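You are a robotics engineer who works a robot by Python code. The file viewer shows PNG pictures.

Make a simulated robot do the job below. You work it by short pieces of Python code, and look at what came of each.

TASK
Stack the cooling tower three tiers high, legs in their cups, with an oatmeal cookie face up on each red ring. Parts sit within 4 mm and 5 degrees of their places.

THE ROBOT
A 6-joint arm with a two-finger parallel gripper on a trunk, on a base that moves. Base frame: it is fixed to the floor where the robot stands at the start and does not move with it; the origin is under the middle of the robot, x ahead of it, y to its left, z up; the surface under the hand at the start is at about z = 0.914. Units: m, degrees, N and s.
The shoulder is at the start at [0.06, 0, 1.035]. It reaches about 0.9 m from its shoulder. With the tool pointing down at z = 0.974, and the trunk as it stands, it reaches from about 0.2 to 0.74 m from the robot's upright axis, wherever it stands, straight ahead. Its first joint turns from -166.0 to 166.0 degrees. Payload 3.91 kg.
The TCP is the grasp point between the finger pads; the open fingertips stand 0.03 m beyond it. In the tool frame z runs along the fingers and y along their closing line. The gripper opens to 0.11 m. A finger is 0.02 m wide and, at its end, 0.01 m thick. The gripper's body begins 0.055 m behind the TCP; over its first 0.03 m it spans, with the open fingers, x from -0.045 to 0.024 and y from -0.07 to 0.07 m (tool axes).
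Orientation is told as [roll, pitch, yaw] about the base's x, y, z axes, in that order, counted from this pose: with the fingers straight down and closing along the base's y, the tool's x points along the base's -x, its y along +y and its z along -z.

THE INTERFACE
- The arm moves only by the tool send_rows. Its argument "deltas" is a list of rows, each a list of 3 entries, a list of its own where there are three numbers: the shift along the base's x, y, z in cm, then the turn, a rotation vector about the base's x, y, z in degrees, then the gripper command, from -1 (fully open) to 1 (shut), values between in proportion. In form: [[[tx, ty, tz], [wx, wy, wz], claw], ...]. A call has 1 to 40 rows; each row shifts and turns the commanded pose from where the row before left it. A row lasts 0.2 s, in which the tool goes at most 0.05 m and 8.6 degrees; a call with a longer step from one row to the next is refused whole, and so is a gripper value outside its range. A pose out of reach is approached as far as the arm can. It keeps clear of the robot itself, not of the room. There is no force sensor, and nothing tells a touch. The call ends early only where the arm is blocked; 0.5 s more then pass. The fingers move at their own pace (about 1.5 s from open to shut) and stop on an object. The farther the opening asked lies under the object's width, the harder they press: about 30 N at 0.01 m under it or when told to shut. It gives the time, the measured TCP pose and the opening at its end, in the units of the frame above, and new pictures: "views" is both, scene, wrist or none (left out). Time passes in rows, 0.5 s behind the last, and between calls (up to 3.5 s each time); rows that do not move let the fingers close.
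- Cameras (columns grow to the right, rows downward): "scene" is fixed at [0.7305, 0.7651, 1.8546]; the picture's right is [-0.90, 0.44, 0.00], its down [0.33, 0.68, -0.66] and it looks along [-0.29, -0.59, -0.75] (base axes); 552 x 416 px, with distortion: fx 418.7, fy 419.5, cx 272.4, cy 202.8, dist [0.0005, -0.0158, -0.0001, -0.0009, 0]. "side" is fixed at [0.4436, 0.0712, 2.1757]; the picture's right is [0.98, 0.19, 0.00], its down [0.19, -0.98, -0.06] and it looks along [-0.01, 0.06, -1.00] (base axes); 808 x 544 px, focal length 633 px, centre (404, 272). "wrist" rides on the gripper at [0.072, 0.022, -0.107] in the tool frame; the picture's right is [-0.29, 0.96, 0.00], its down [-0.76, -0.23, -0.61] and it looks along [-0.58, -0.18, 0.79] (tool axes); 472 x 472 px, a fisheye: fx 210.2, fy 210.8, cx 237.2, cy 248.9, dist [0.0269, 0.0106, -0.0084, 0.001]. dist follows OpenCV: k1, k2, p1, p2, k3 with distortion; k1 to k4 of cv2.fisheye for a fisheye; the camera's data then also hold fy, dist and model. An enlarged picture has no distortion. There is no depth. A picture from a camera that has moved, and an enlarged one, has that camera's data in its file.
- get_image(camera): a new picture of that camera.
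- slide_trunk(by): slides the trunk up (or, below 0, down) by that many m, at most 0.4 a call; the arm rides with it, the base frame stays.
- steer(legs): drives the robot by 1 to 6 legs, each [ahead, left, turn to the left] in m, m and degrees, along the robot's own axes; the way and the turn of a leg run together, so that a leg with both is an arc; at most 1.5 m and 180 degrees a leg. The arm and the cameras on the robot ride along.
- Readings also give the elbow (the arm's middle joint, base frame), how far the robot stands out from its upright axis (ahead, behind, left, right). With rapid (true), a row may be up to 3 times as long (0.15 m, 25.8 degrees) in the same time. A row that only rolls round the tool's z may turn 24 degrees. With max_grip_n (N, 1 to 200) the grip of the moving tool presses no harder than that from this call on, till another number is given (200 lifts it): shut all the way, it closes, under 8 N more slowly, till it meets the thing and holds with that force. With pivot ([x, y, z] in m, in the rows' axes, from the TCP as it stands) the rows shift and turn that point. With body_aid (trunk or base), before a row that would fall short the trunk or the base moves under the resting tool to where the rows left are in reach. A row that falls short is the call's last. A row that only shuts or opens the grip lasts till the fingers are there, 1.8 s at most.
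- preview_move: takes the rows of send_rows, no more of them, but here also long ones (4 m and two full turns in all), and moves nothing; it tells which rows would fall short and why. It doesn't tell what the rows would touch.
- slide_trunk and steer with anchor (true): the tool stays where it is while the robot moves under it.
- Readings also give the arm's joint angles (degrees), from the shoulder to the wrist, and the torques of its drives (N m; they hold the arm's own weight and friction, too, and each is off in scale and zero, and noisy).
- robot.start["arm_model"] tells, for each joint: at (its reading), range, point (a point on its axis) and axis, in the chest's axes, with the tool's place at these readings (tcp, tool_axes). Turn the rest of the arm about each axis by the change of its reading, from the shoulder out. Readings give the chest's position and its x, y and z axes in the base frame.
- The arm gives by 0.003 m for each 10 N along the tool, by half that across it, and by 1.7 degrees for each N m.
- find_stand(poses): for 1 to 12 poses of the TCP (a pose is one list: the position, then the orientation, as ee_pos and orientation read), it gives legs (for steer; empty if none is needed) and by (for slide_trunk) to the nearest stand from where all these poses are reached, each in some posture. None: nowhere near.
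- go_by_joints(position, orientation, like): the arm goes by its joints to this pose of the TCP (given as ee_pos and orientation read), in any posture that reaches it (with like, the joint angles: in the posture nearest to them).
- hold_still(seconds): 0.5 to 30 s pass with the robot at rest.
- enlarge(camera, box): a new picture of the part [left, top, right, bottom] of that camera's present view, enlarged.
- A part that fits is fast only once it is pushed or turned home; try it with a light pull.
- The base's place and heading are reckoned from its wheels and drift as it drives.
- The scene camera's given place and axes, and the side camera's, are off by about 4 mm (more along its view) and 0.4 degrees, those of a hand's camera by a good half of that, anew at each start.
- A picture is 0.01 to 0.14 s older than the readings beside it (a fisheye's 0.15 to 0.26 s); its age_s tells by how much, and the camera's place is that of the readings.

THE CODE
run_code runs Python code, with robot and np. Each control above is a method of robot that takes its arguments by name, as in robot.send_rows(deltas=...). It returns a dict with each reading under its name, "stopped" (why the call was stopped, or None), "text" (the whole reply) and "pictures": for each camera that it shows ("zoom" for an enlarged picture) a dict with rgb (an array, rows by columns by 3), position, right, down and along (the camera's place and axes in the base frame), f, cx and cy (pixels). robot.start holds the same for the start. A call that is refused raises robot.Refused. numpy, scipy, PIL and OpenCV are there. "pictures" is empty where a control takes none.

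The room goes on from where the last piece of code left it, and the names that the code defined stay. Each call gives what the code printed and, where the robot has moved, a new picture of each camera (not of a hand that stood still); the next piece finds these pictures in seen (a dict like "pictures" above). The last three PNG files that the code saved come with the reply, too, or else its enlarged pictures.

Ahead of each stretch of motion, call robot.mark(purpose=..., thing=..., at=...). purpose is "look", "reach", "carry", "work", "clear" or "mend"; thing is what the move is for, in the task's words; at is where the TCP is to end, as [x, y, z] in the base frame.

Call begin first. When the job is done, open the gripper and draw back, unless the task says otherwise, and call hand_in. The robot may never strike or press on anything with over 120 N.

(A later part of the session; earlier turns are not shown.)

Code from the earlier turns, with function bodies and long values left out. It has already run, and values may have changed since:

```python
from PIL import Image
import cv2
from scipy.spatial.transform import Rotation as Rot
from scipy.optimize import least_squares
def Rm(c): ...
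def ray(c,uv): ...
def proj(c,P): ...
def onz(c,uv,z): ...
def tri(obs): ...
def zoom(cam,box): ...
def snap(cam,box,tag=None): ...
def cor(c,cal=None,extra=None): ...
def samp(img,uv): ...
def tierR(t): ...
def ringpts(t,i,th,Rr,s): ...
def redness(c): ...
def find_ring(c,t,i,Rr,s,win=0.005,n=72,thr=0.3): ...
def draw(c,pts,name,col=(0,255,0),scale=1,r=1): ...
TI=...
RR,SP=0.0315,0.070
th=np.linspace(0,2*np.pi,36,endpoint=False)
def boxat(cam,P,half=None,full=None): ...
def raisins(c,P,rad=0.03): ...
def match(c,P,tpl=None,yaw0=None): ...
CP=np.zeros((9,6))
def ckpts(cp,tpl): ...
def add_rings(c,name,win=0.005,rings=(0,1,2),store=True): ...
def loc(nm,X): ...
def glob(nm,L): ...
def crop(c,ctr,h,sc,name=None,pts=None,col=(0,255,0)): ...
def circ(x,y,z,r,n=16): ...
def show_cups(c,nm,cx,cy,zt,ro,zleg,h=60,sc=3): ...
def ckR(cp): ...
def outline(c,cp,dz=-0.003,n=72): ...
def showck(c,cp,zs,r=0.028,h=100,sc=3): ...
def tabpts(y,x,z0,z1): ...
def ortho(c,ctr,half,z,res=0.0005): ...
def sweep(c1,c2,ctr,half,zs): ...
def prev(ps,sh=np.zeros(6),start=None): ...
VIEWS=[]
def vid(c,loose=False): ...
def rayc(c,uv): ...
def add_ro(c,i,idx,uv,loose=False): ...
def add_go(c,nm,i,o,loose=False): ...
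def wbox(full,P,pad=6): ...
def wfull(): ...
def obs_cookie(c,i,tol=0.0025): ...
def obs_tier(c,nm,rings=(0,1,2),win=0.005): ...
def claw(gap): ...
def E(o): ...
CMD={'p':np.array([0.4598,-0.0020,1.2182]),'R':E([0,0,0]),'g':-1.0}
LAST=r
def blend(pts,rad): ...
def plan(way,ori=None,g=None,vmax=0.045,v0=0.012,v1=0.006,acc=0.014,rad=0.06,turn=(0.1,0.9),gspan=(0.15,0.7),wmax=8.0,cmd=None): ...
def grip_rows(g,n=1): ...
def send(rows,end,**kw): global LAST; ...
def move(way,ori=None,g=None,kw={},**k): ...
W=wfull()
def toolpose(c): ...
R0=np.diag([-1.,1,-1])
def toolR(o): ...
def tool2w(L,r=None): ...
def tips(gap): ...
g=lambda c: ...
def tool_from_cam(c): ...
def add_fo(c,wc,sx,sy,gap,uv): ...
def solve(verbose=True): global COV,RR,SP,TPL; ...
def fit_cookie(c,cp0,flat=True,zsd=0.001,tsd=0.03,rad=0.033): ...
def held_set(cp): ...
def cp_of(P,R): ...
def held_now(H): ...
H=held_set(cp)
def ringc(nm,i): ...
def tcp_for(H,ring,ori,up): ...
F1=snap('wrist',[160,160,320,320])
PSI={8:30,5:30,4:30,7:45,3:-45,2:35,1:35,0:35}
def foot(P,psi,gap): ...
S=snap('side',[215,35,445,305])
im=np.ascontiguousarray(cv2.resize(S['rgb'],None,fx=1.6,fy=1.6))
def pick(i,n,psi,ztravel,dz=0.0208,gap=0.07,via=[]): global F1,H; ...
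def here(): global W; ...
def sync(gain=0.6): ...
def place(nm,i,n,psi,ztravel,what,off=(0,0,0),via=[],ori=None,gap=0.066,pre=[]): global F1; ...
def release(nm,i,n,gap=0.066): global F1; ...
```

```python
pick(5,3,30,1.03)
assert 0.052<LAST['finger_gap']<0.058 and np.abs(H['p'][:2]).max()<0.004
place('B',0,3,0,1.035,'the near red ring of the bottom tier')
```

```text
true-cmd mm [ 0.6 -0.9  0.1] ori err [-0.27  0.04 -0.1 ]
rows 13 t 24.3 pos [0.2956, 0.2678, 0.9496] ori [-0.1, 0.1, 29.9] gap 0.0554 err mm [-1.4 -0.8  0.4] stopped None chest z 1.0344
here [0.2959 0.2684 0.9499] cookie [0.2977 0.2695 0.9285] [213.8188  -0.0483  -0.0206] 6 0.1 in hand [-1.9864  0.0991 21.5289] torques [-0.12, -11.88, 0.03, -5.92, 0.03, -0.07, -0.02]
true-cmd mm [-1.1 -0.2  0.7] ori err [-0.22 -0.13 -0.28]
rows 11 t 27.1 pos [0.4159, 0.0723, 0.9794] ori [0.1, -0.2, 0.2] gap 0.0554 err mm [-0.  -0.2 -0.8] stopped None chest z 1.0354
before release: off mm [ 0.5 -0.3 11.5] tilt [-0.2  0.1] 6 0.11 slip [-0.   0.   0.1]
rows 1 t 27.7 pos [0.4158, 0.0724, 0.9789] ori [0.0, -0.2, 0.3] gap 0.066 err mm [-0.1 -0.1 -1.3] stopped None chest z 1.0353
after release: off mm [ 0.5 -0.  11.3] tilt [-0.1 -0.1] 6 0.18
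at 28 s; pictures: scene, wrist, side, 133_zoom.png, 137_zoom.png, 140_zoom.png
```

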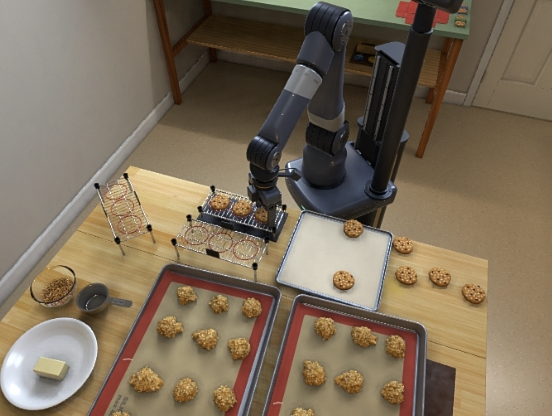

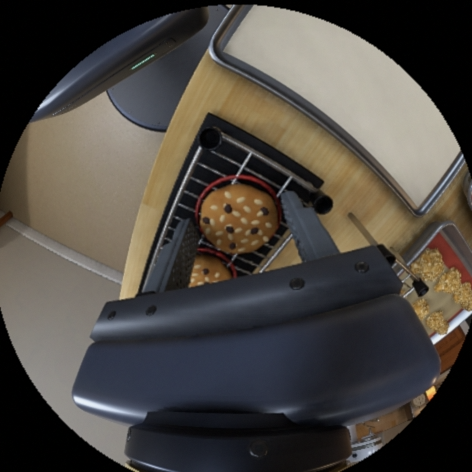

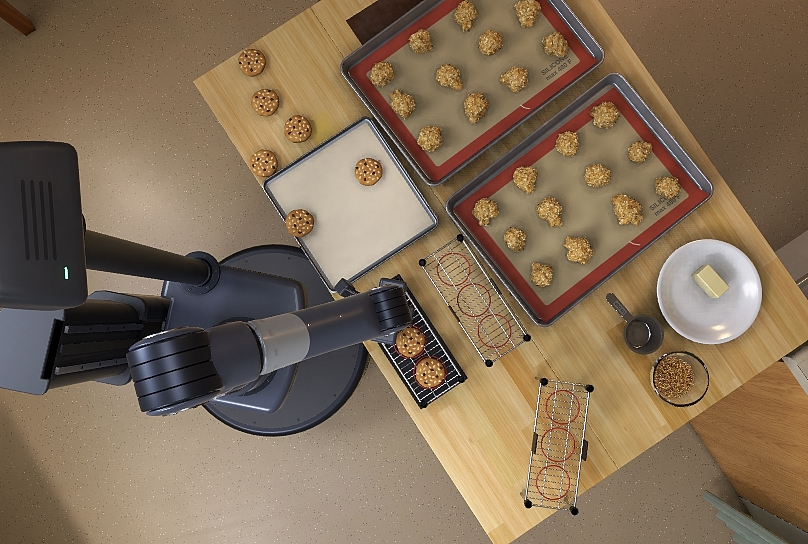

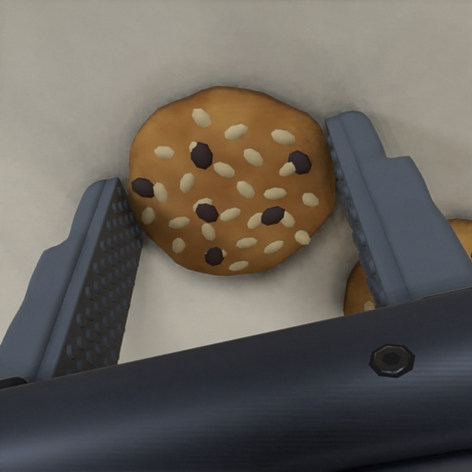

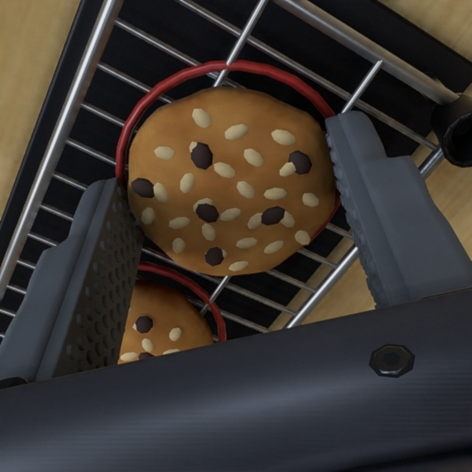

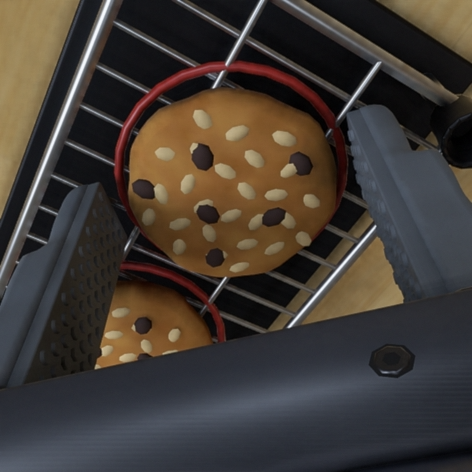

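```python
p=sync(); psi=float(np.degrees(TI['T1'][3])); tgt=np.r_[TI['T1'][:2],TI['T1'][2]+0.0305]
rows,end=plan([[p[0],p[1],1.075],[tgt[0],tgt[1],1.075],tgt],[0,0,psi],-1.0,v0=0.008,v1=0.004,turn=(0.12,0.72),gspan=(0.1,0.3),rad=0.045,vmax=0.035)
print(len(rows),robot.preview_move(deltas=rows)['text'])
robot.mark(purpose='reach',thing='second tier of the cooling tower',at=list(map(float,tgt)))
r=send(rows,end)
print(here()[0],tgt)
```

```text
true-cmd mm [-0.1 -0.4 -1.2] ori err [-0.24 -0.23  0.23]
12 every row is in reach
rows 12 t 30.9 pos [0.5731, 0.1254, 1.0047] ori [-0.2, 0.0, -45.5] gap 0.1098 err mm [ 2.6  1.2 -0.4] stopped None chest z 1.0344
[0.5727 0.124  1.0062] [0.5705 0.1242 1.0051]
at 31 s; pictures: scene, wrist, side
```

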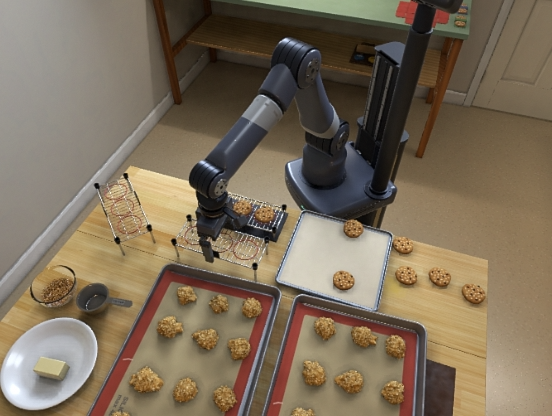

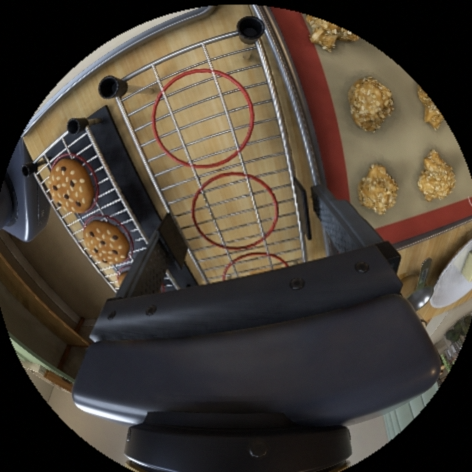

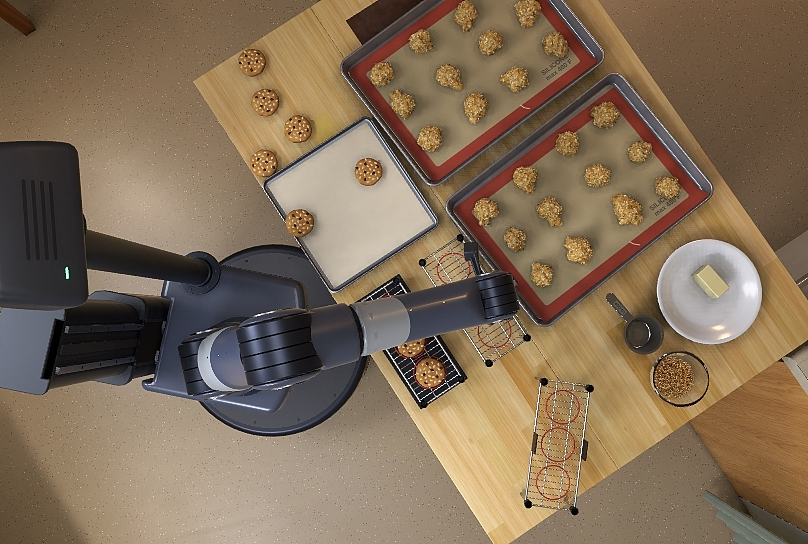

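```python
p,Rt=here(); print(p,tool_from_cam(W)[0])
ca=snap('wrist',wbox(W,ringpts(TI['T1'],1,th,RR,SP))); cb=snap('wrist',wbox(W,ringpts(TI['T1'],0,th,RR,SP)))
print(obs_tier(ca,'T1',(1,2),0.004),obs_tier(cb,'T1',(0,),0.004),obs_tier(W,'T1',(0,1),0.004))
solve()
print('TCP in tier frame',loc('T1',tool_from_cam(W)[0]+VIEWS[vid(W)]['d'][:3])*1000)
def fit_tier(cams,t0,rings=(0,1,2),free=(0,1,2,3,4,5),sd=(0.01,0.01,0.01,0.1,0.1,0.1),win=0.004,iters=2,ret=False):
    t=np.r_[t0,np.zeros(6-len(t0))].astype(float); tp=t.copy(); free=list(free)
    for it in range(iters):
        ob=[]
        for c in cams:
            for i in rings:
                o=find_ring(c,t,i,RR,SP,win if it==0 else 0.003)
                if len(o)>8:
                    k=cor(c); a=ray(k,o[:,1:3]); b=ray(k,o[:,1:3]+np.c_[-o[:,4],o[:,3]]); n=np.cross(a,b); n/=np.linalg.norm(n,axis=1,keepdims=True); ob.append((k,i,o[:,0],n))
        def res(x):
            u=t.copy(); u[free]=x
            return np.concatenate([((ringpts(u,i,th_,RR,SP)-k['position'])*n).sum(1)/0.0003 for k,i,th_,n in ob]+[(u-tp)/np.array(sd)])
        s=least_squares(res,t[free],loss='soft_l1',x_scale=0.001); t[free]=s.x
    sdv=np.sqrt(np.diag(np.linalg.inv(s.jac.T@s.jac)))
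    print(' tier fit',t[:3],np.round(np.degrees(t[3:]),2),'n',[len(o[2]) for o in ob],'rms mm',round(np.sqrt(np.mean(s.fun**2))*0.3,2),'sd',np.round(sdv*1000,2))
    return t
cs=snap('scene',[168,180,300,280])
fit_tier([cs],TI['B'],free=(0,1,3));
Image.fromarray(cs['rgb']).save('a.png')
```

```text
[0.5727 0.124  1.0062] [0.5726 0.1237 1.0066]
[72, 8] [72] [70, 58]
cost 136.7 3051 finger res [0.4 0.9 0.8 0.8 0.9 2.4 0.8 1.3 0.5 0.3 0.2] [0.0097 0.0006]
side [ 0.4707 -0.1507  0.237 ] [ 0.1558  0.0607 -0.118 ]
scene [ -0.2873  -3.3204 -10.297 ] [0.4272 0.0125 0.2929]
wrist [-0.9184  0.6494  2.2483] [ 0.2829 -0.0825  0.0257]
[[  0.044    0.5158   0.9249 138.8737  -0.0017  -0.0055]
 [  0.0878   0.4392   0.9249  19.5362  -0.0029   0.0035]
 [  0.1636   0.3978   0.9249  79.1013  -0.004   -0.0085]
 [  0.1101   0.3157   0.9249 286.8515   0.0044   0.0063]
 [  0.3207   0.3396   0.9288 116.2366  -0.0054  -0.0285]
 [  0.2974   0.2685   0.9288 213.9788   0.0021   0.0055]
 [  0.3816   0.2339   0.9288   0.0344   0.0364  -0.0258]
 [  0.2081   0.2117   0.9334   1.1142  -6.4315   6.9087]
 [  0.2829   0.1639   0.9289  27.5367   0.0107  -0.001 ]]
sd cookie6 [0.3526 0.3323 0.4792] B [0.3    0.2967 0.4506] 0.08689285959682871
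B [0.4667 0.0227 0.9469] -45.65967355002425
T1 [0.5703 0.1241 0.975 ] -45.678766394468106
T2 [ 0.7738 -0.1111  0.9751] -87.24751619400223
RR,SP 0.030745181657320018 0.06984547327602106
 view [0.3193 0.0995 1.3242] [-0.34 -0.68  0.1 ] [-0.05 -0.02 -0.01]
 view [0.388  0.0208 1.3244] [-0.22  0.23 -0.13] [ 0.03  0.03 -0.02]
 view [0.3062 0.223  1.0956] [ 0.29 -0.54  0.78] [ 0.    0.   -0.03]
 view [0.3084 0.2249 1.057 ] [0.39 0.13 0.01] [ 0.01 -0.02 -0.02]
 view [ 0.4469 -0.0037  1.1067] [-0.13  0.29 -0.09] [0. 0. 0.]
 view [0.2106 0.1487 1.0561] [-0.58 -0.2  -0.15] [-0.01  0.02  0.01]
 view [0.5385 0.1908 1.1129] [ 0.29  0.18 -0.57] [0.03 0.   0.06]
TCP in tier frame [ 1.9337  1.69   30.9696]
 tier fit [0.4664 0.0227 0.9469] [-45.99   0.     0.  ] n [48, 20] rms mm 0.27 sd [0.14 0.15 3.02]
at 31 s; pictures: a.png
```

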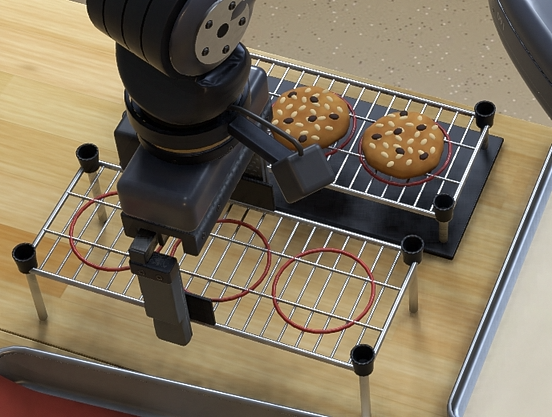

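```python
p=tool_from_cam(W)[0]+VIEWS[vid(W)]['d'][:3]; CMD['p']=p.copy()
tgt=np.r_[TI['T1'][:2],TI['T1'][2]+0.0305]
robot.mark(purpose='reach',thing='second tier of the cooling tower',at=list(map(float,tgt)))
rows=[[list(map(float,(tgt-p)*100)),[0,0,0],claw(0.104)]]+grip_rows(1.0)
r=send(rows,{'p':tgt,'g':1.0},max_grip_n=20); print(r['joint torques'])
def wrist_tier(t0,**k):
    p,Rt=here()
    cams=[snap('wrist',wbox(W,ringpts(t0,i,th,RR,SP))) for i in (0,1)]+[W]
    return fit_tier(cams,t0,**k)
def tier_in_hand(t):
    p,Rt=tool_from_cam(W); return {'p':(t[:3]-p)@Rt,'R':Rt.T@tierR(t)}
def tier_now(H):
    p,Rt=tool_from_cam(W); e=Rot.from_matrix(Rt@H['R']).as_euler('xyz'); return np.r_[p+Rt@H['p'],e[2],e[0],e[1]]
t=wrist_tier(TI['T1']); HT=tier_in_hand(t); print(HT['p']*1000,np.degrees(Rot.from_matrix(R0.T@HT['R']).as_euler('xyz')))
```

```text
rows 2 t 32.4 pos [0.5688, 0.1249, 1.0053] ori [-0.3, 0.0, -45.5] gap 0.0958 err mm [-1.5  0.8 -0.2] stopped None chest z 1.0345
[-0.44, -15.57, -0.22, -6.33, 0.1, -0.3, -0.04]
 tier fit [0.5685 0.1232 0.9739] [-45.79  -0.23  -0.08] n [72, 72, 12, 72, 57, 14] rms mm 0.13 sd [0.04 0.04 0.08 0.77 4.19 1.52]
[-0.5386 -0.1835 30.4845] [ 0.2203 -0.104  -0.211 ]
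at 32 s; pictures: scene, wrist, side, 153_zoom.png, 154_zoom.png
```

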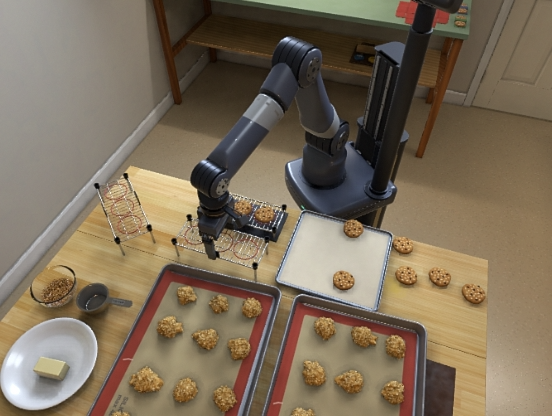

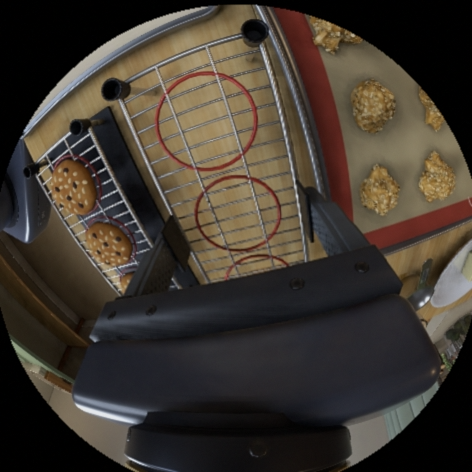

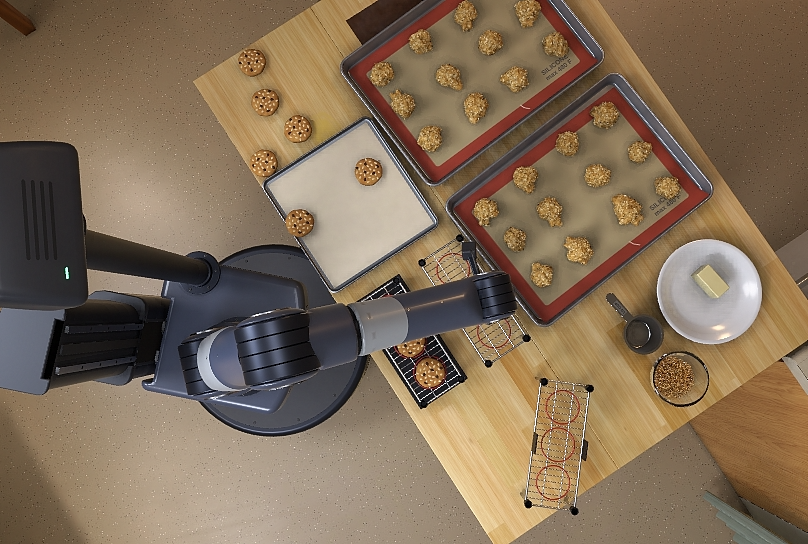

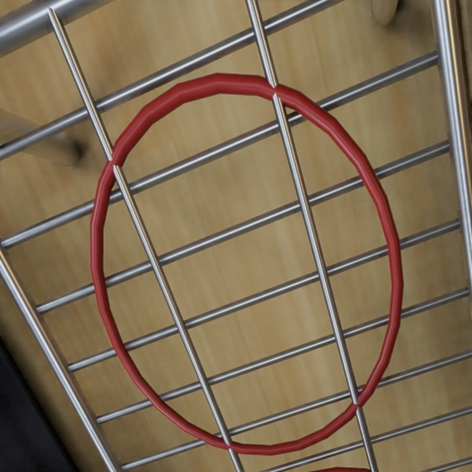

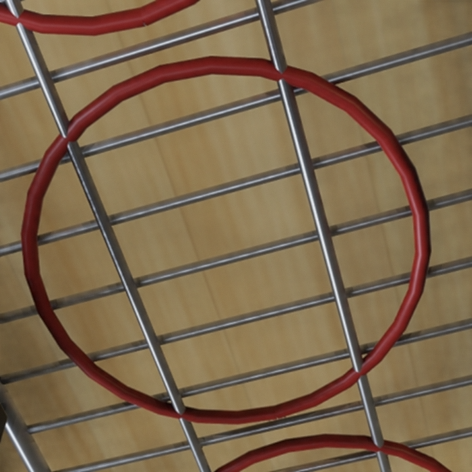

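```python
LEG=0.061; CUP=0.0125
def tcp_for_tier(HT,below,ztip):
    Rb=tierR([0,0,0,below[3]]); Rt=Rb@HT['R'].T
    c=np.array(below[:3])+[0,0,ztip+LEG]
    return c-Rt@HT['p'],Rot.from_matrix(Rt@R0)
p=sync()
tgt,Rg=tcp_for_tier(HT,TI['B'],CUP+0.006); print(tgt,Rg.as_euler('xyz',degrees=True))
ori=[0,0,float(Rg.as_euler('xyz',degrees=True)[2])]
robot.mark(purpose='carry',thing='second tier onto the cups of the bottom tier',at=list(map(float,tgt-[0,0,0.018])))
r=move([[p[0],p[1],1.097],[tgt[0],tgt[1],1.097],tgt],ori,v0=0.005,v1=0.003,rad=0.035,vmax=0.03,acc=0.008)
```

```text
true-cmd mm [-1.8  0.  -1. ] ori err [-0.3   0.33  0.03]
[0.4666 0.0233 1.0569] [ -0.2199   0.1048 -45.4491]
rows 12 t 35.1 pos [0.4651, 0.0233, 1.0566] ori [-0.1, 0.0, -45.5] gap 0.0958 err mm [-1.5  0.  -0.3] stopped None chest z 1.0344
at 35 s; pictures: scene, wrist, side
```

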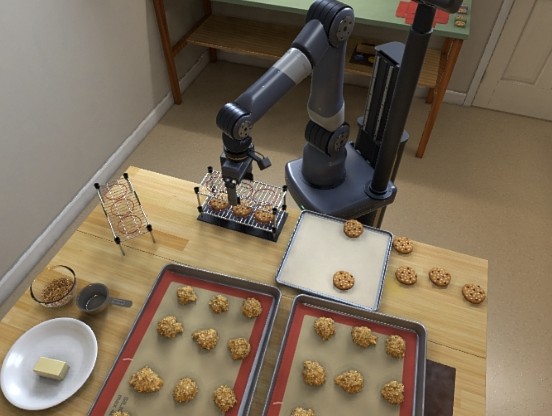

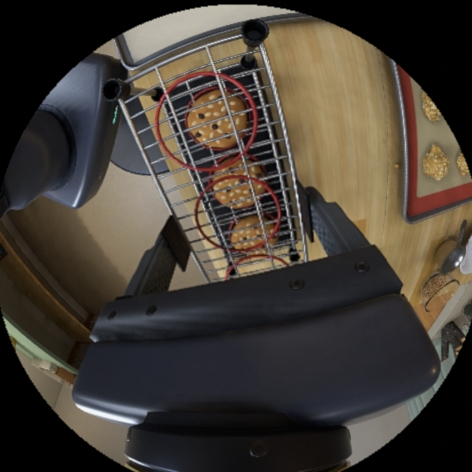

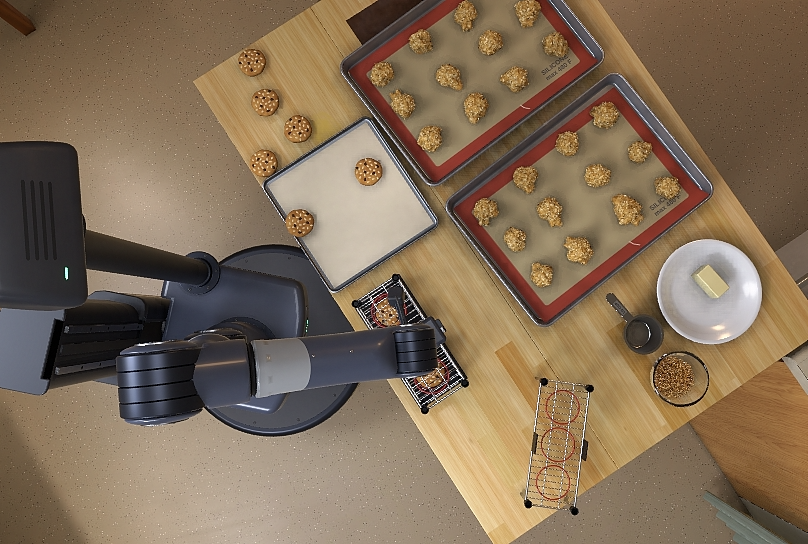

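```python
p,Rt=here(); print(p,tool_from_cam(W)[0],Rot.from_matrix(Rt@R0).as_euler('xyz',degrees=True))
tw=wrist_tier(tier_now(HT)); H2=tier_in_hand(tw); print('in hand',H2['p']*1000,np.degrees(Rot.from_matrix(R0.T@H2['R']).as_euler('xyz')))
cs=snap('scene',boxat('scene',tw[:3]-[0,0,0.04],55)); ss=snap('side',boxat('side',tw[:3],110))
tf=fit_tier([cs,ss],tw,win=0.003)
CX,CY=0.1127,0.0427
def tipsof(t): return np.array([[sx*CX,sy*CY,-LEG] for sx,sy in [(1,1),(1,-1),(-1,1),(-1,-1)]])@tierR(t).T+t[:3]
def cupsof(t): return np.array([[sx*CX,sy*CY,CUP] for sx,sy in [(1,1),(1,-1),(-1,1),(-1,-1)]])@tierR(t).T+t[:3]
for t in (tw,tf): print((tipsof(t)-cupsof(TI['B']))@tierR(TI['B'])*1000)
def legview(c,t,below,h=45,sc=4,which=range(4)):
    out=[]
    for k in which:
        a,b=tipsof(t)[k],cupsof(below)[k]; uv=proj(cor(c),np.vstack([circ(*b,0.007,16),circ(a[0],a[1],a[2]+0.003,0.003,8)])); out.append(crop(c,uv.mean(0),h,sc,None,uv))
    return np.hstack(out)
Image.fromarray(np.vstack([legview(cs,tf,TI['B']),legview(ss,tf,TI['B'])])).save('a.png')
cw=[snap('wrist',wbox(W,cupsof(TI['B'])[[k]])) for k in (2,3)]
Image.fromarray(np.hstack([legview(c,tw,TI['B'],120,3,[k]) for c,k in zip(cw,(2,3))])).save('b.png')
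```

```text
[0.4644 0.0247 1.0572] [0.4642 0.0251 1.0573] [ -0.208   -0.1026 -45.3862]
 tier fit [0.4644 0.0244 1.0267] [-45.51   0.17  -0.28] n [72, 72, 11, 68, 54, 24] rms mm 0.23 sd [0.04 0.05 0.08 0.87 4.6  1.61]
in hand [-0.5484 -0.2285 30.6419] [ 0.3781 -0.1761 -0.1211]
 tier fit [0.4657 0.0235 1.0265] [-45.71  -0.    -0.04] n [71, 37, 49, 42, 45] rms mm 0.33 sd [0.04 0.07 0.09 0.78 1.94 1.  ]
[[-2.6409 -0.0406  6.9479]
 [-2.4115 -0.0399  6.694 ]
 [-2.6374 -0.6427  5.8497]
 [-2.4081 -0.642   5.5958]]
[[-1.1603 -0.2932  6.1374]
 [-1.238  -0.2931  6.1442]
 [-1.1602 -0.0882  5.9995]
 [-1.2378 -0.0882  6.0062]]
at 35 s; pictures: a.png, b.png
```

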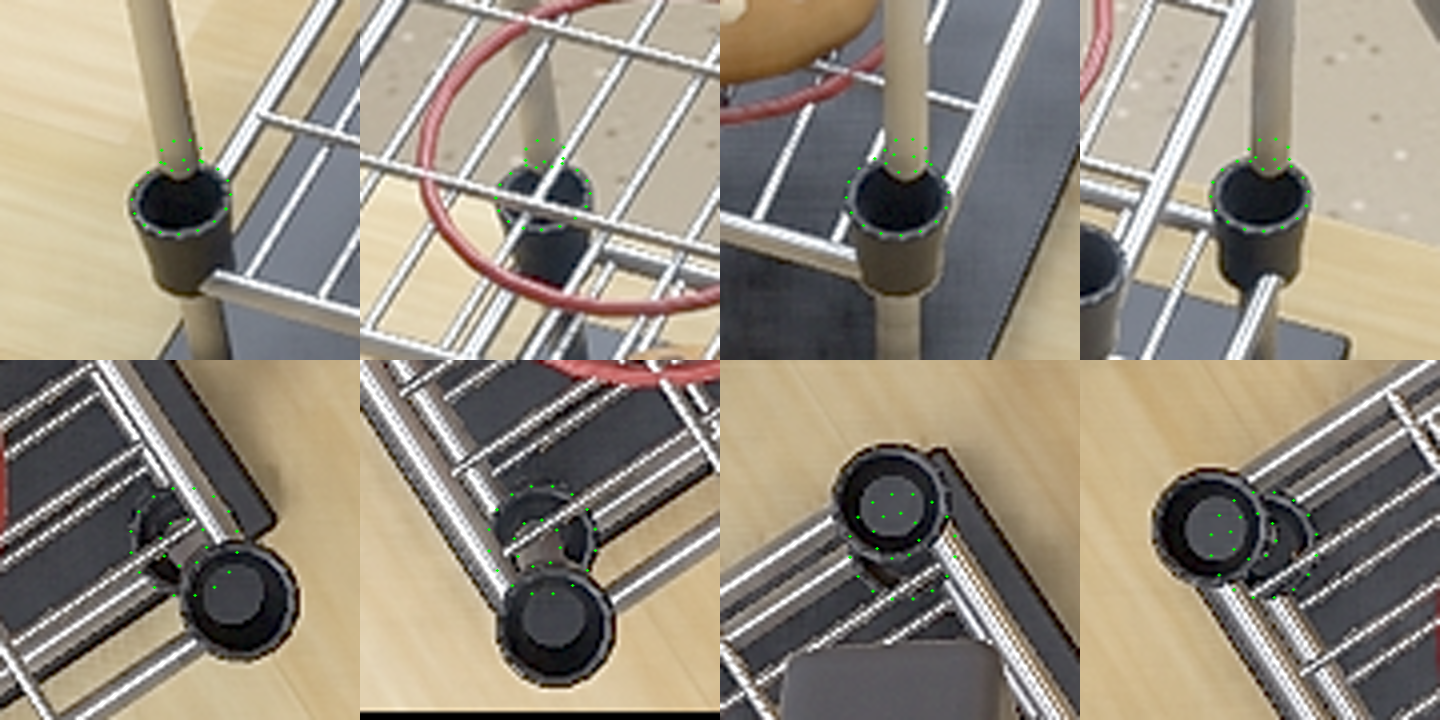

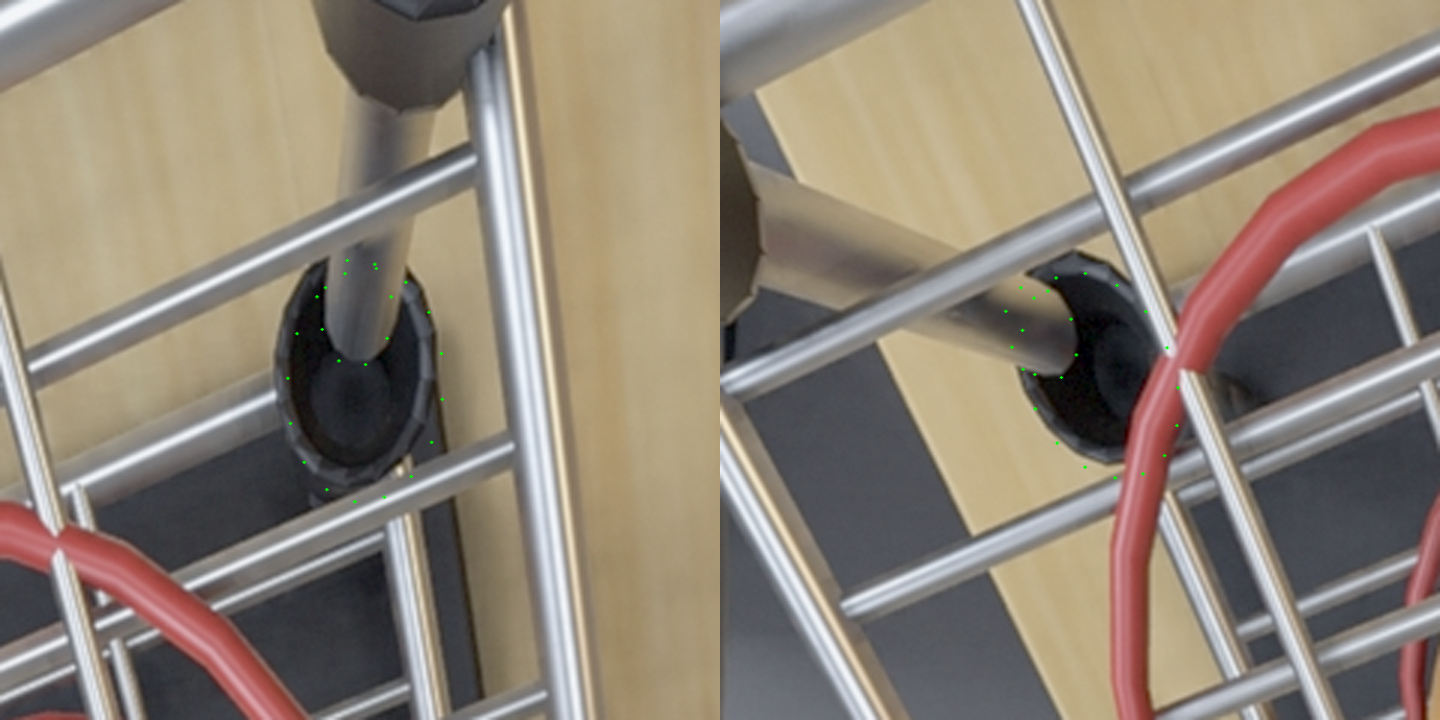

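```python
s6=[snap('side',boxat('side',cupsof(TI['T2'])[k])) for k in range(4)]
rows_=[]
for zf in (0.000,0.003):
    o=[]
    for k,c in enumerate(s6):
        b=cupsof(TI['T2'])[k]; uv=proj(cor(c),np.vstack([circ(*b,0.007,16),circ(b[0],b[1],b[2]-CUP+zf,0.0036,10)]))
        c_=dict(c,rgb=(255*(c['rgb']/255.)**0.7).astype(np.uint8)); o.append(crop(c_,uv.mean(0),36,5,None,uv))
    rows_.append(np.hstack(o))
Image.fromarray(np.vstack(rows_)).save('a.png')
```

```text
at 35 s; pictures: a.png
```

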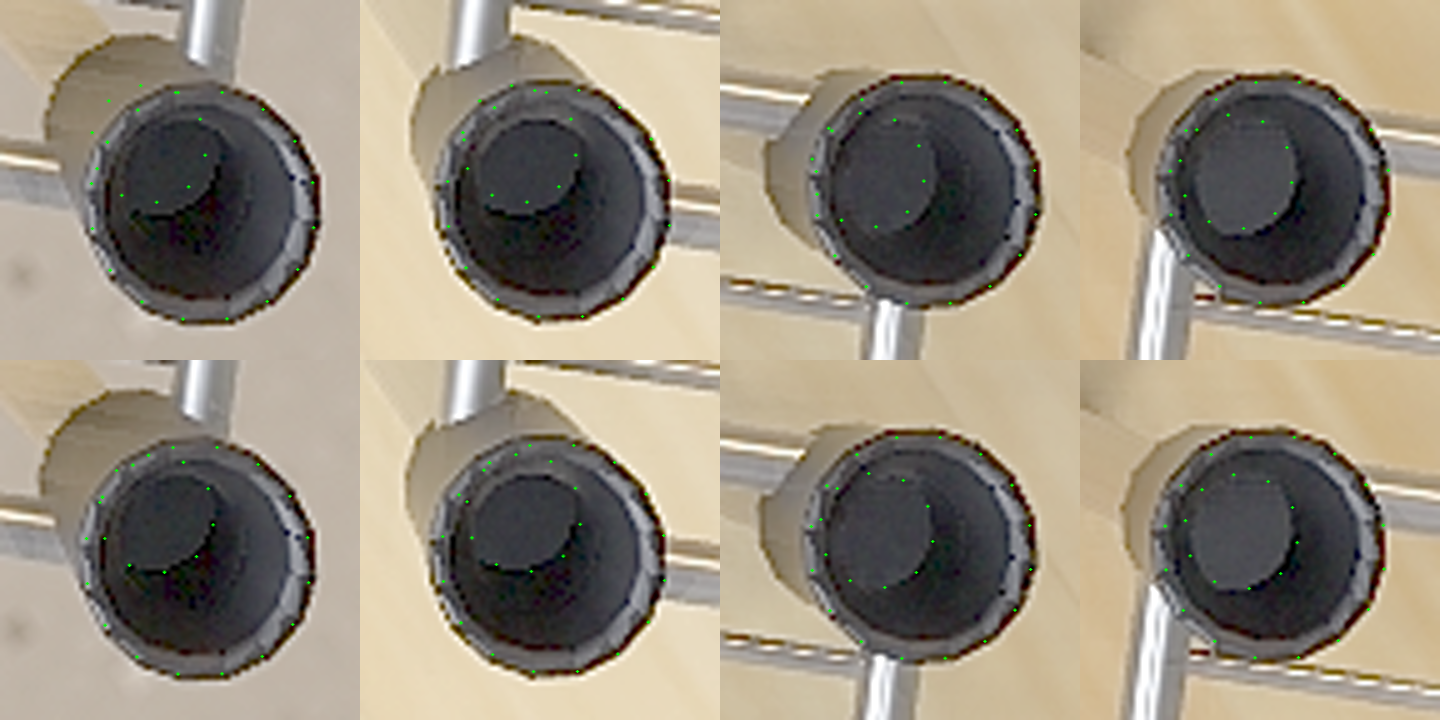

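```python
d=tierR(TI['B'])@np.array([0.0012,0.0002,0])*100
rows=[[[d[0]*0.7,d[1]*0.7,-0.15],[0,0,0],1.0],[[d[0]*0.3,d[1]*0.3,-0.3],[0,0,0],1.0],[[0,0,-0.4],[0,0,0],1.0],[[0,0,-0.4],[0,0,0],1.0],[[0,0,-0.35],[0,0,0],1.0],[[0,0,-0.25],[0,0,0],1.0]]
rows=[[[float(x) for x in a],b,c] for a,b,c in rows]
CMD['p']=np.array([0.4654,0.0238,1.0571]); end={'p':CMD['p']+np.sum([a for a,b,c in rows],0)/100}
robot.mark(purpose='carry',thing='second tier: legs into the cups of the bottom tier',at=list(map(float,end['p'])))
r=send(rows,end); print(r['joint torques'])
```

```text
rows 6 t 36.4 pos [0.4662, 0.0241, 1.0385] ori [-0.2, 0.0, -45.5] gap 0.0958 err mm [-0.2  1.  -0.1] stopped None chest z 1.0345
[-0.27, -7.45, -0.31, -5.9, -0.1, 0.03, 0.01]
at 36 s; pictures: scene, wrist, side
```

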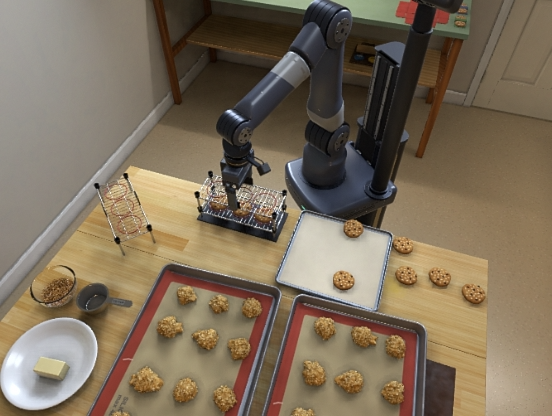

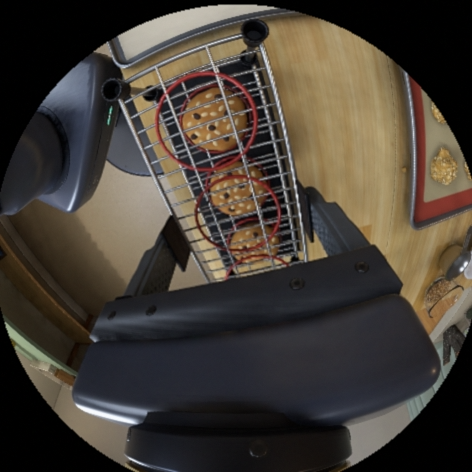

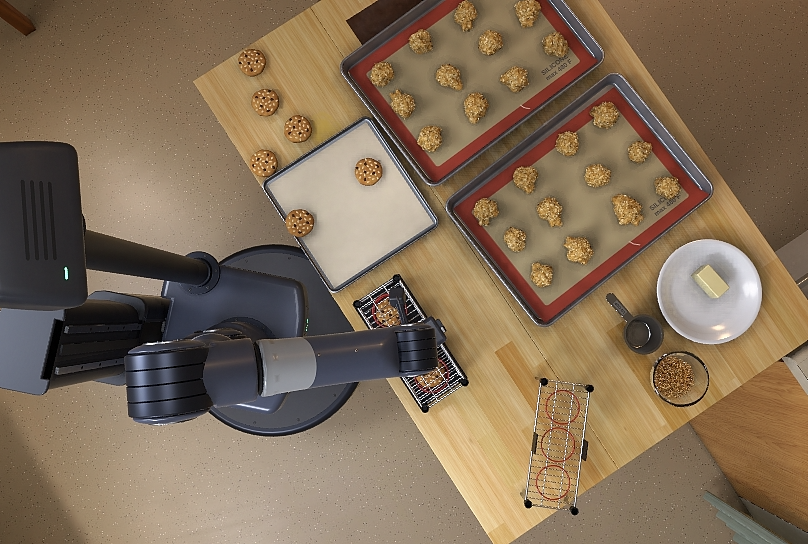

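```python
p,Rt=here(); print(p,tool_from_cam(W)[0],Rot.from_matrix(Rt@R0).as_euler('xyz',degrees=True))
tw=wrist_tier(tier_now(HT)); H2=tier_in_hand(tw); print('in hand',H2['p']*1000,np.degrees(Rot.from_matrix(R0.T@H2['R']).as_euler('xyz')))
cs=snap('scene',boxat('scene',tw[:3]-[0,0,0.03],55)); ss=snap('side',boxat('side',tw[:3],110))
tf=fit_tier([cs,ss],tw,win=0.003)
print((tipsof(tf)-cupsof(TI['B']))@tierR(TI['B'])*1000)
Image.fromarray(np.vstack([legview(cs,tf,TI['B'])])).save('a.png'); Image.fromarray(cs['rgb']).save('b.png')
```

```text
[0.4661 0.0244 1.0399] [0.4661 0.0244 1.0403] [ -0.3291  -0.0974 -45.496 ]
 tier fit [0.4663 0.0237 1.0096] [-45.6    0.12  -0.33] n [70, 71, 11, 64, 62, 27] rms mm 0.26 sd [0.04 0.05 0.08 0.86 4.58 1.67]
in hand [-0.5614 -0.2239 30.694 ] [ 0.4496 -0.2286 -0.1088]
 tier fit [0.4671 0.0237 1.0089] [-45.79  -0.18   0.06] n [72, 37, 50, 32, 44] rms mm 0.24 sd [0.04 0.07 0.09 0.78 2.02 1.02]
[[ -0.4026   0.4811 -11.7463]
 [ -0.5925   0.4817 -11.4808]
 [ -0.4019   0.9831 -11.5183]
 [ -0.5918   0.9837 -11.2528]]
at 36 s; pictures: a.png, b.png
```

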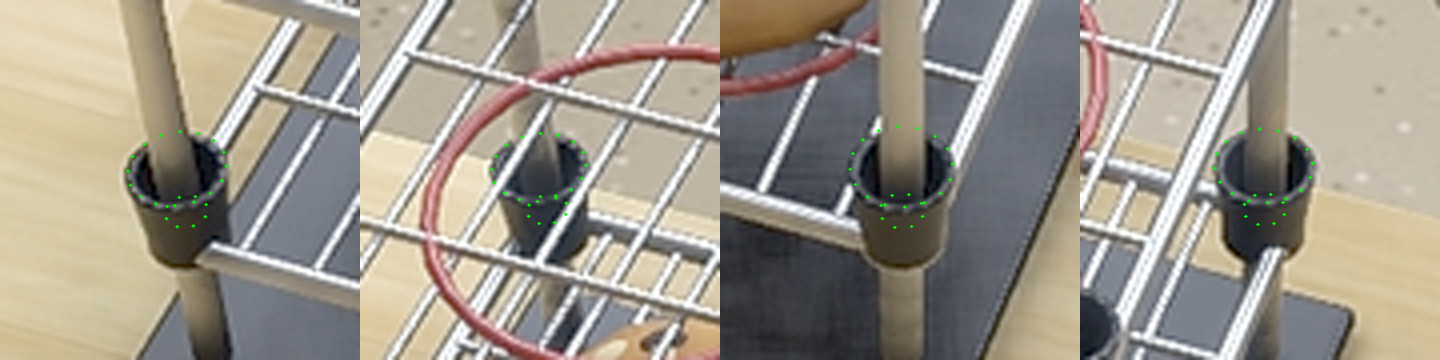

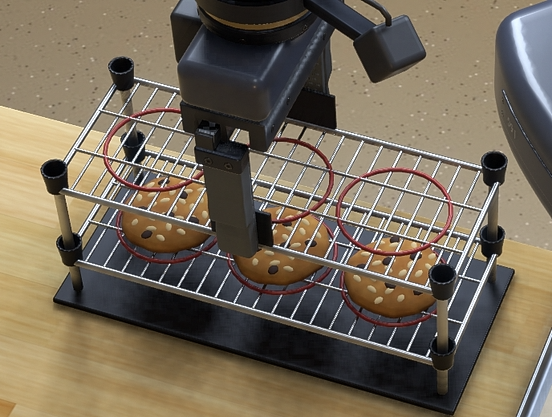

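```python
robot.mark(purpose='clear',thing='second tier of the cooling tower',at=list(map(float,CMD['p'])))
r=send(grip_rows(-1.0),{'g':-1.0}); print(r['joint torques'])
assert r['finger_gap']>0.107
def pick(i,n,psi,ztravel,dz=0.0208,gap=0.07,via=[],zin=1.03,turn=(0.18,0.78),gspan=(0.25,0.5),go=True):
    global H,F1
    p=sync(); tgt=np.r_[CP[i,:2],CP[i,2]+dz]
    u=tgt[:2]-p[:2]; u/=np.linalg.norm(u)
    mid=[[*(p[:2]+u*0.16),ztravel]] if ztravel-zin>0.02 else []
    rows,end=plan([[p[0],p[1],ztravel]]+mid+via+[[tgt[0],tgt[1],min(ztravel,zin)],tgt],[0,0,psi],claw(gap),v0=0.008,v1=0.003,turn=turn,gspan=gspan,rad=0.045)
    end['g']=1.0
    pv=robot.preview_move(deltas=rows)['text']; assert pv.startswith('every'),pv
    if not go: return rows
    robot.mark(purpose='reach',thing='oatmeal cookie %d'%n,at=list(map(float,tgt)))
    r=send(rows+grip_rows(1.0),end,max_grip_n=6)
    p,Rt=here(); F1=snap('wrist',[160,160,320,320]); cp,k,cost=fit_cookie(F1,CP[i]); H=held_set(cp)
    print('here',p,'cookie',cp[:3],np.degrees(cp[3:]),k,round(cost,2),'in hand',H['p']*1000,'torques',r['joint torques'])
def trace(rows):
    p=CMD['p'].copy(); y=CMD['R'].as_euler('xyz',degrees=True)[2]
    for a,b,c in rows: p=p+np.array(a)/100; y+=b[2]; print(np.round(p,3),round(y,1),round((1-c)*0.055,3))
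trace(pick(4,4,25,1.10,go=False,turn=(0.15,0.85)))
```

```text
rows 1 t 37.0 pos [0.4673, 0.024, 1.037] ori [-0.3, 0.0, -45.5] gap 0.1097 err mm [ 0.9  0.9 -1.6] stopped None chest z 1.0344
[-0.21, -9.7, -0.28, -6.58, -0.01, -0.11, -0.06]
true-cmd mm [-0.5  1.9 -0.8] ori err [-0.28  0.26 -0.07]
[0.466 0.024 1.052] -45.4 0.11
[0.464 0.028 1.079] -45.4 0.11
[0.451 0.057 1.099] -44.3 0.11
[0.433 0.096 1.1  ] -37.4 0.108
[0.418 0.129 1.1  ] -29.7 0.096
[0.405 0.158 1.098] -22.0 0.085
[0.392 0.184 1.092] -14.3 0.075
[0.381 0.209 1.084] -6.6 0.07
[0.369 0.234 1.073] 1.1 0.07
[0.357 0.261 1.062] 8.8 0.07
[0.343 0.292 1.05 ] 16.6 0.07
[0.328 0.325 1.03 ] 23.4 0.07
[0.321 0.339 0.999] 25.0 0.07
[0.321 0.34  0.974] 25.0 0.07
[0.321 0.34  0.957] 25.0 0.07
[0.321 0.34  0.95 ] 25.0 0.07
at 37 s; pictures: scene, wrist, side
```

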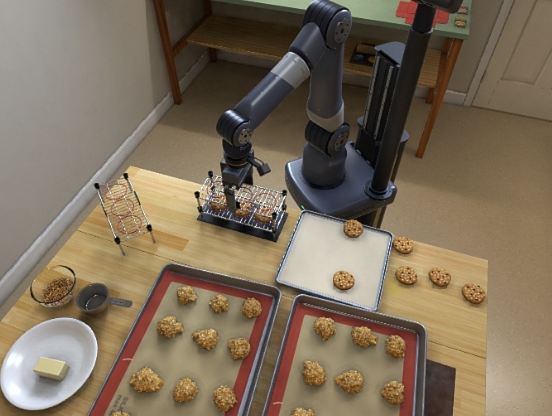

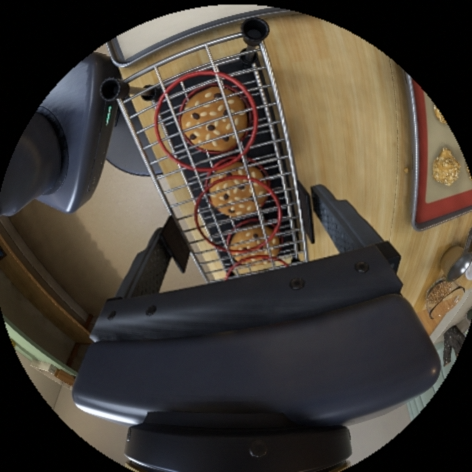

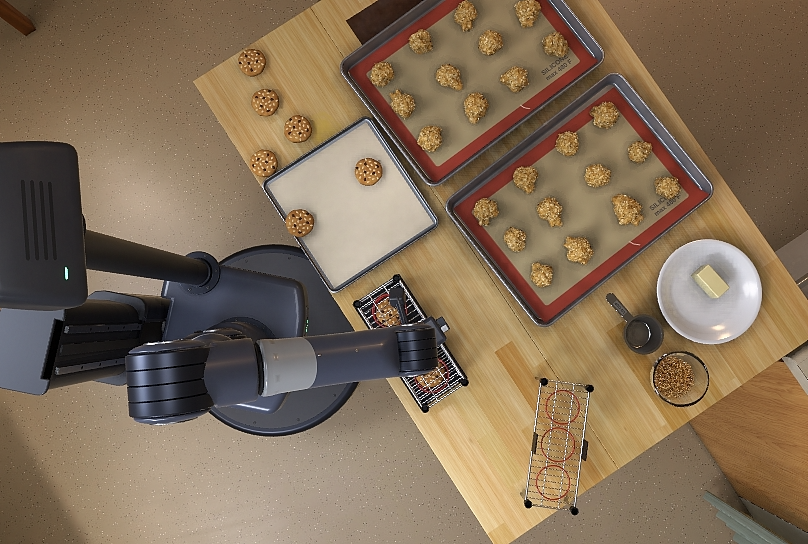

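```python
pick(4,4,25,1.10,turn=(0.15,0.85))
T1_table=TI['T1'].copy()
cs=snap('scene',boxat('scene',tf[:3]-[0,0,0.03],55)); ss=snap('side',boxat('side',tf[:3],110))
t1=fit_tier([cs,ss],tf,win=0.003)
print((tipsof(t1)-cupsof(TI['B']))@tierR(TI['B'])*1000)
```

```text
true-cmd mm [-0.2  0.8 -0.3] ori err [-0.28  0.26 -0.07]
rows 17 t 42.0 pos [0.3218, 0.3357, 0.9505] ori [-0.1, -0.1, 25.2] gap 0.0548 err mm [ 1.1 -3.9  0.9] stopped None chest z 1.0361
here [0.3225 0.3351 0.949 ] cookie [0.323  0.3351 0.9284] [116.4612   0.0473   0.2389] 6 0.25 in hand [-0.2768  0.0644 20.301 ] torques [-0.01, -15.56, -0.32, -6.36, -0.01, -0.05, -0.04]
 tier fit [0.467  0.0235 1.0086] [-45.68  -0.18  -0.07] n [71, 60, 71, 56, 58, 62] rms mm 0.25 sd [0.03 0.04 0.07 0.65 1.86 0.92]
[[ -0.2606   0.5329 -11.7733]
 [ -0.2926   0.5333 -11.5055]
 [ -0.2604   0.6166 -12.064 ]
 [ -0.2924   0.617  -11.7962]]
at 42 s; pictures: scene, wrist, side, 187_zoom.png, 188_zoom.png, 189_zoom.png
```

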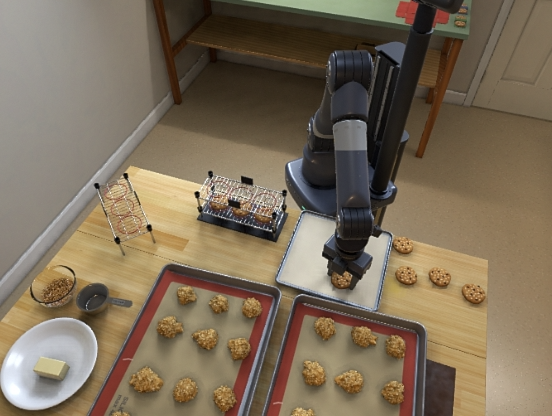

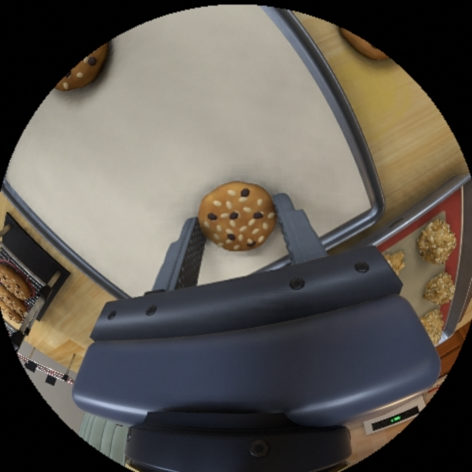

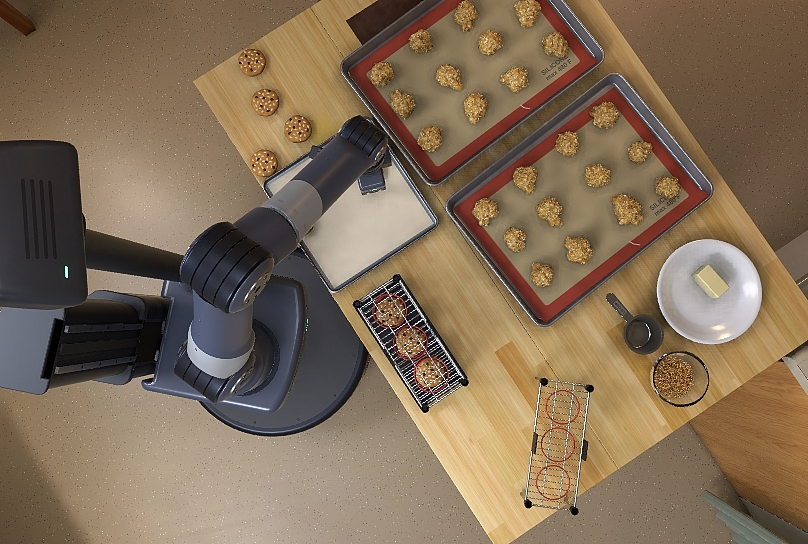

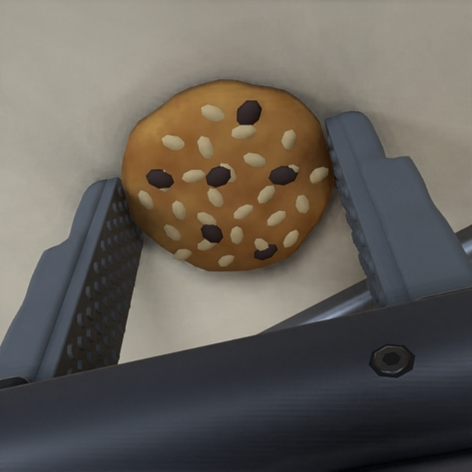

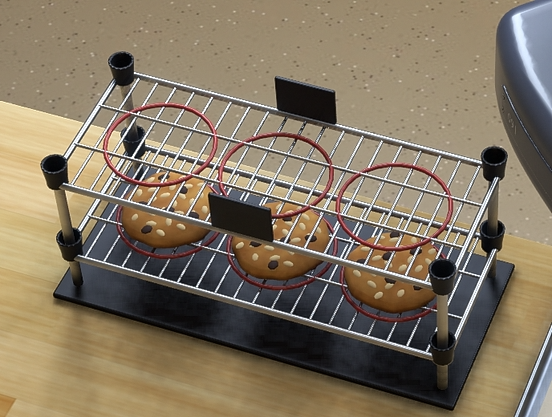

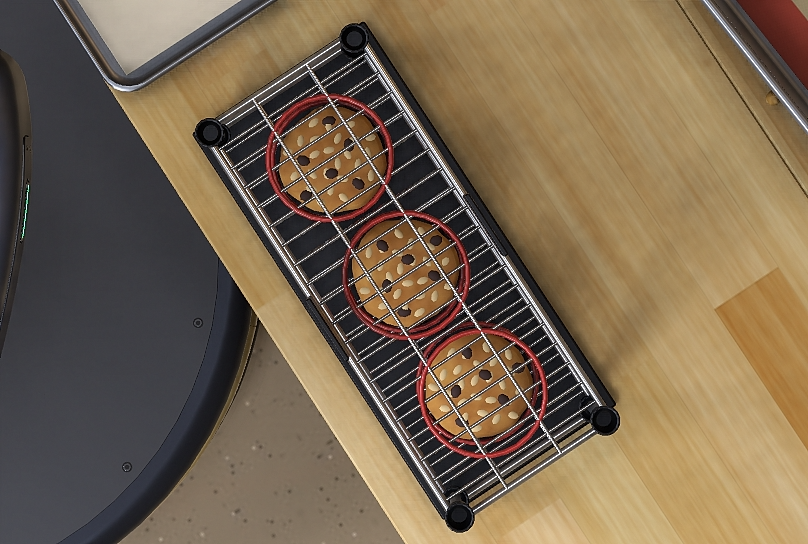

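```python
print(LAST['text'])
p,Rt=here(); print(p,tool_from_cam(W)[0],Rot.from_matrix(Rt@R0).as_euler('xyz',degrees=True))
AM=robot.start['arm_model']
def fk(r):
    q=np.array(r['joint angles'])-np.array(AM['at']); p=np.array(AM['tcp']); R=np.array(AM['tool_axes']).T
    for j in range(6,-1,-1):
        ax=np.array(AM['axis'][j]); 
        if np.linalg.norm(ax)<0.5: continue
        Q=Rot.from_rotvec(ax*np.radians(q[j])).as_matrix(); o=np.array(AM['point'][j]); p=o+Q@(p-o); R=Q@R
    return np.array(r['chest position'])+p@np.array(r['chest axes'])
print(fk(LAST))
sx=snap('scene',boxat('scene',p)); P=np.array(tips(0.0548))@Rt.T+p
draw(g(sx),proj(cor(sx),P),'a.png',scale=2,r=2);
```

```text
t: 42.0
ee_pos: [0.3218, 0.3357, 0.9505]
orientation: [-0.1, -0.1, 25.2]
finger_gap: 0.0548
joint angles: [-65.0, 34.4, 0.0, 86.3, -0.1, 59.2, 39.9]
joint torques: [-0.01, -15.56, -0.32, -6.36, -0.01, -0.05, -0.04]
elbow: [0.2026, 0.0871, 1.3528]
joints allow a turn about the tool's z of: [130.0, -210.0]
trunk travel left (down, up): [-0.475, 0.115]
robot x, y, heading: [0.07, -0.0793, -0.0]
stands out: [0.304, 0.296, 0.474, 0.296]
chest position: [0.0703, -0.0759, 1.0361]
chest axes: [[1.0, 0.0005, -0.0002], [-0.0005, 1.0, -0.0014], [0.0002, 0.0014, 1.0]]
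[0.3225 0.3351 0.949 ] [0.3227 0.335  0.9487] [-0.1815 -0.1468 25.1313]
[0.3223 0.3356 0.951 ]
at 42 s; pictures: a.png
```

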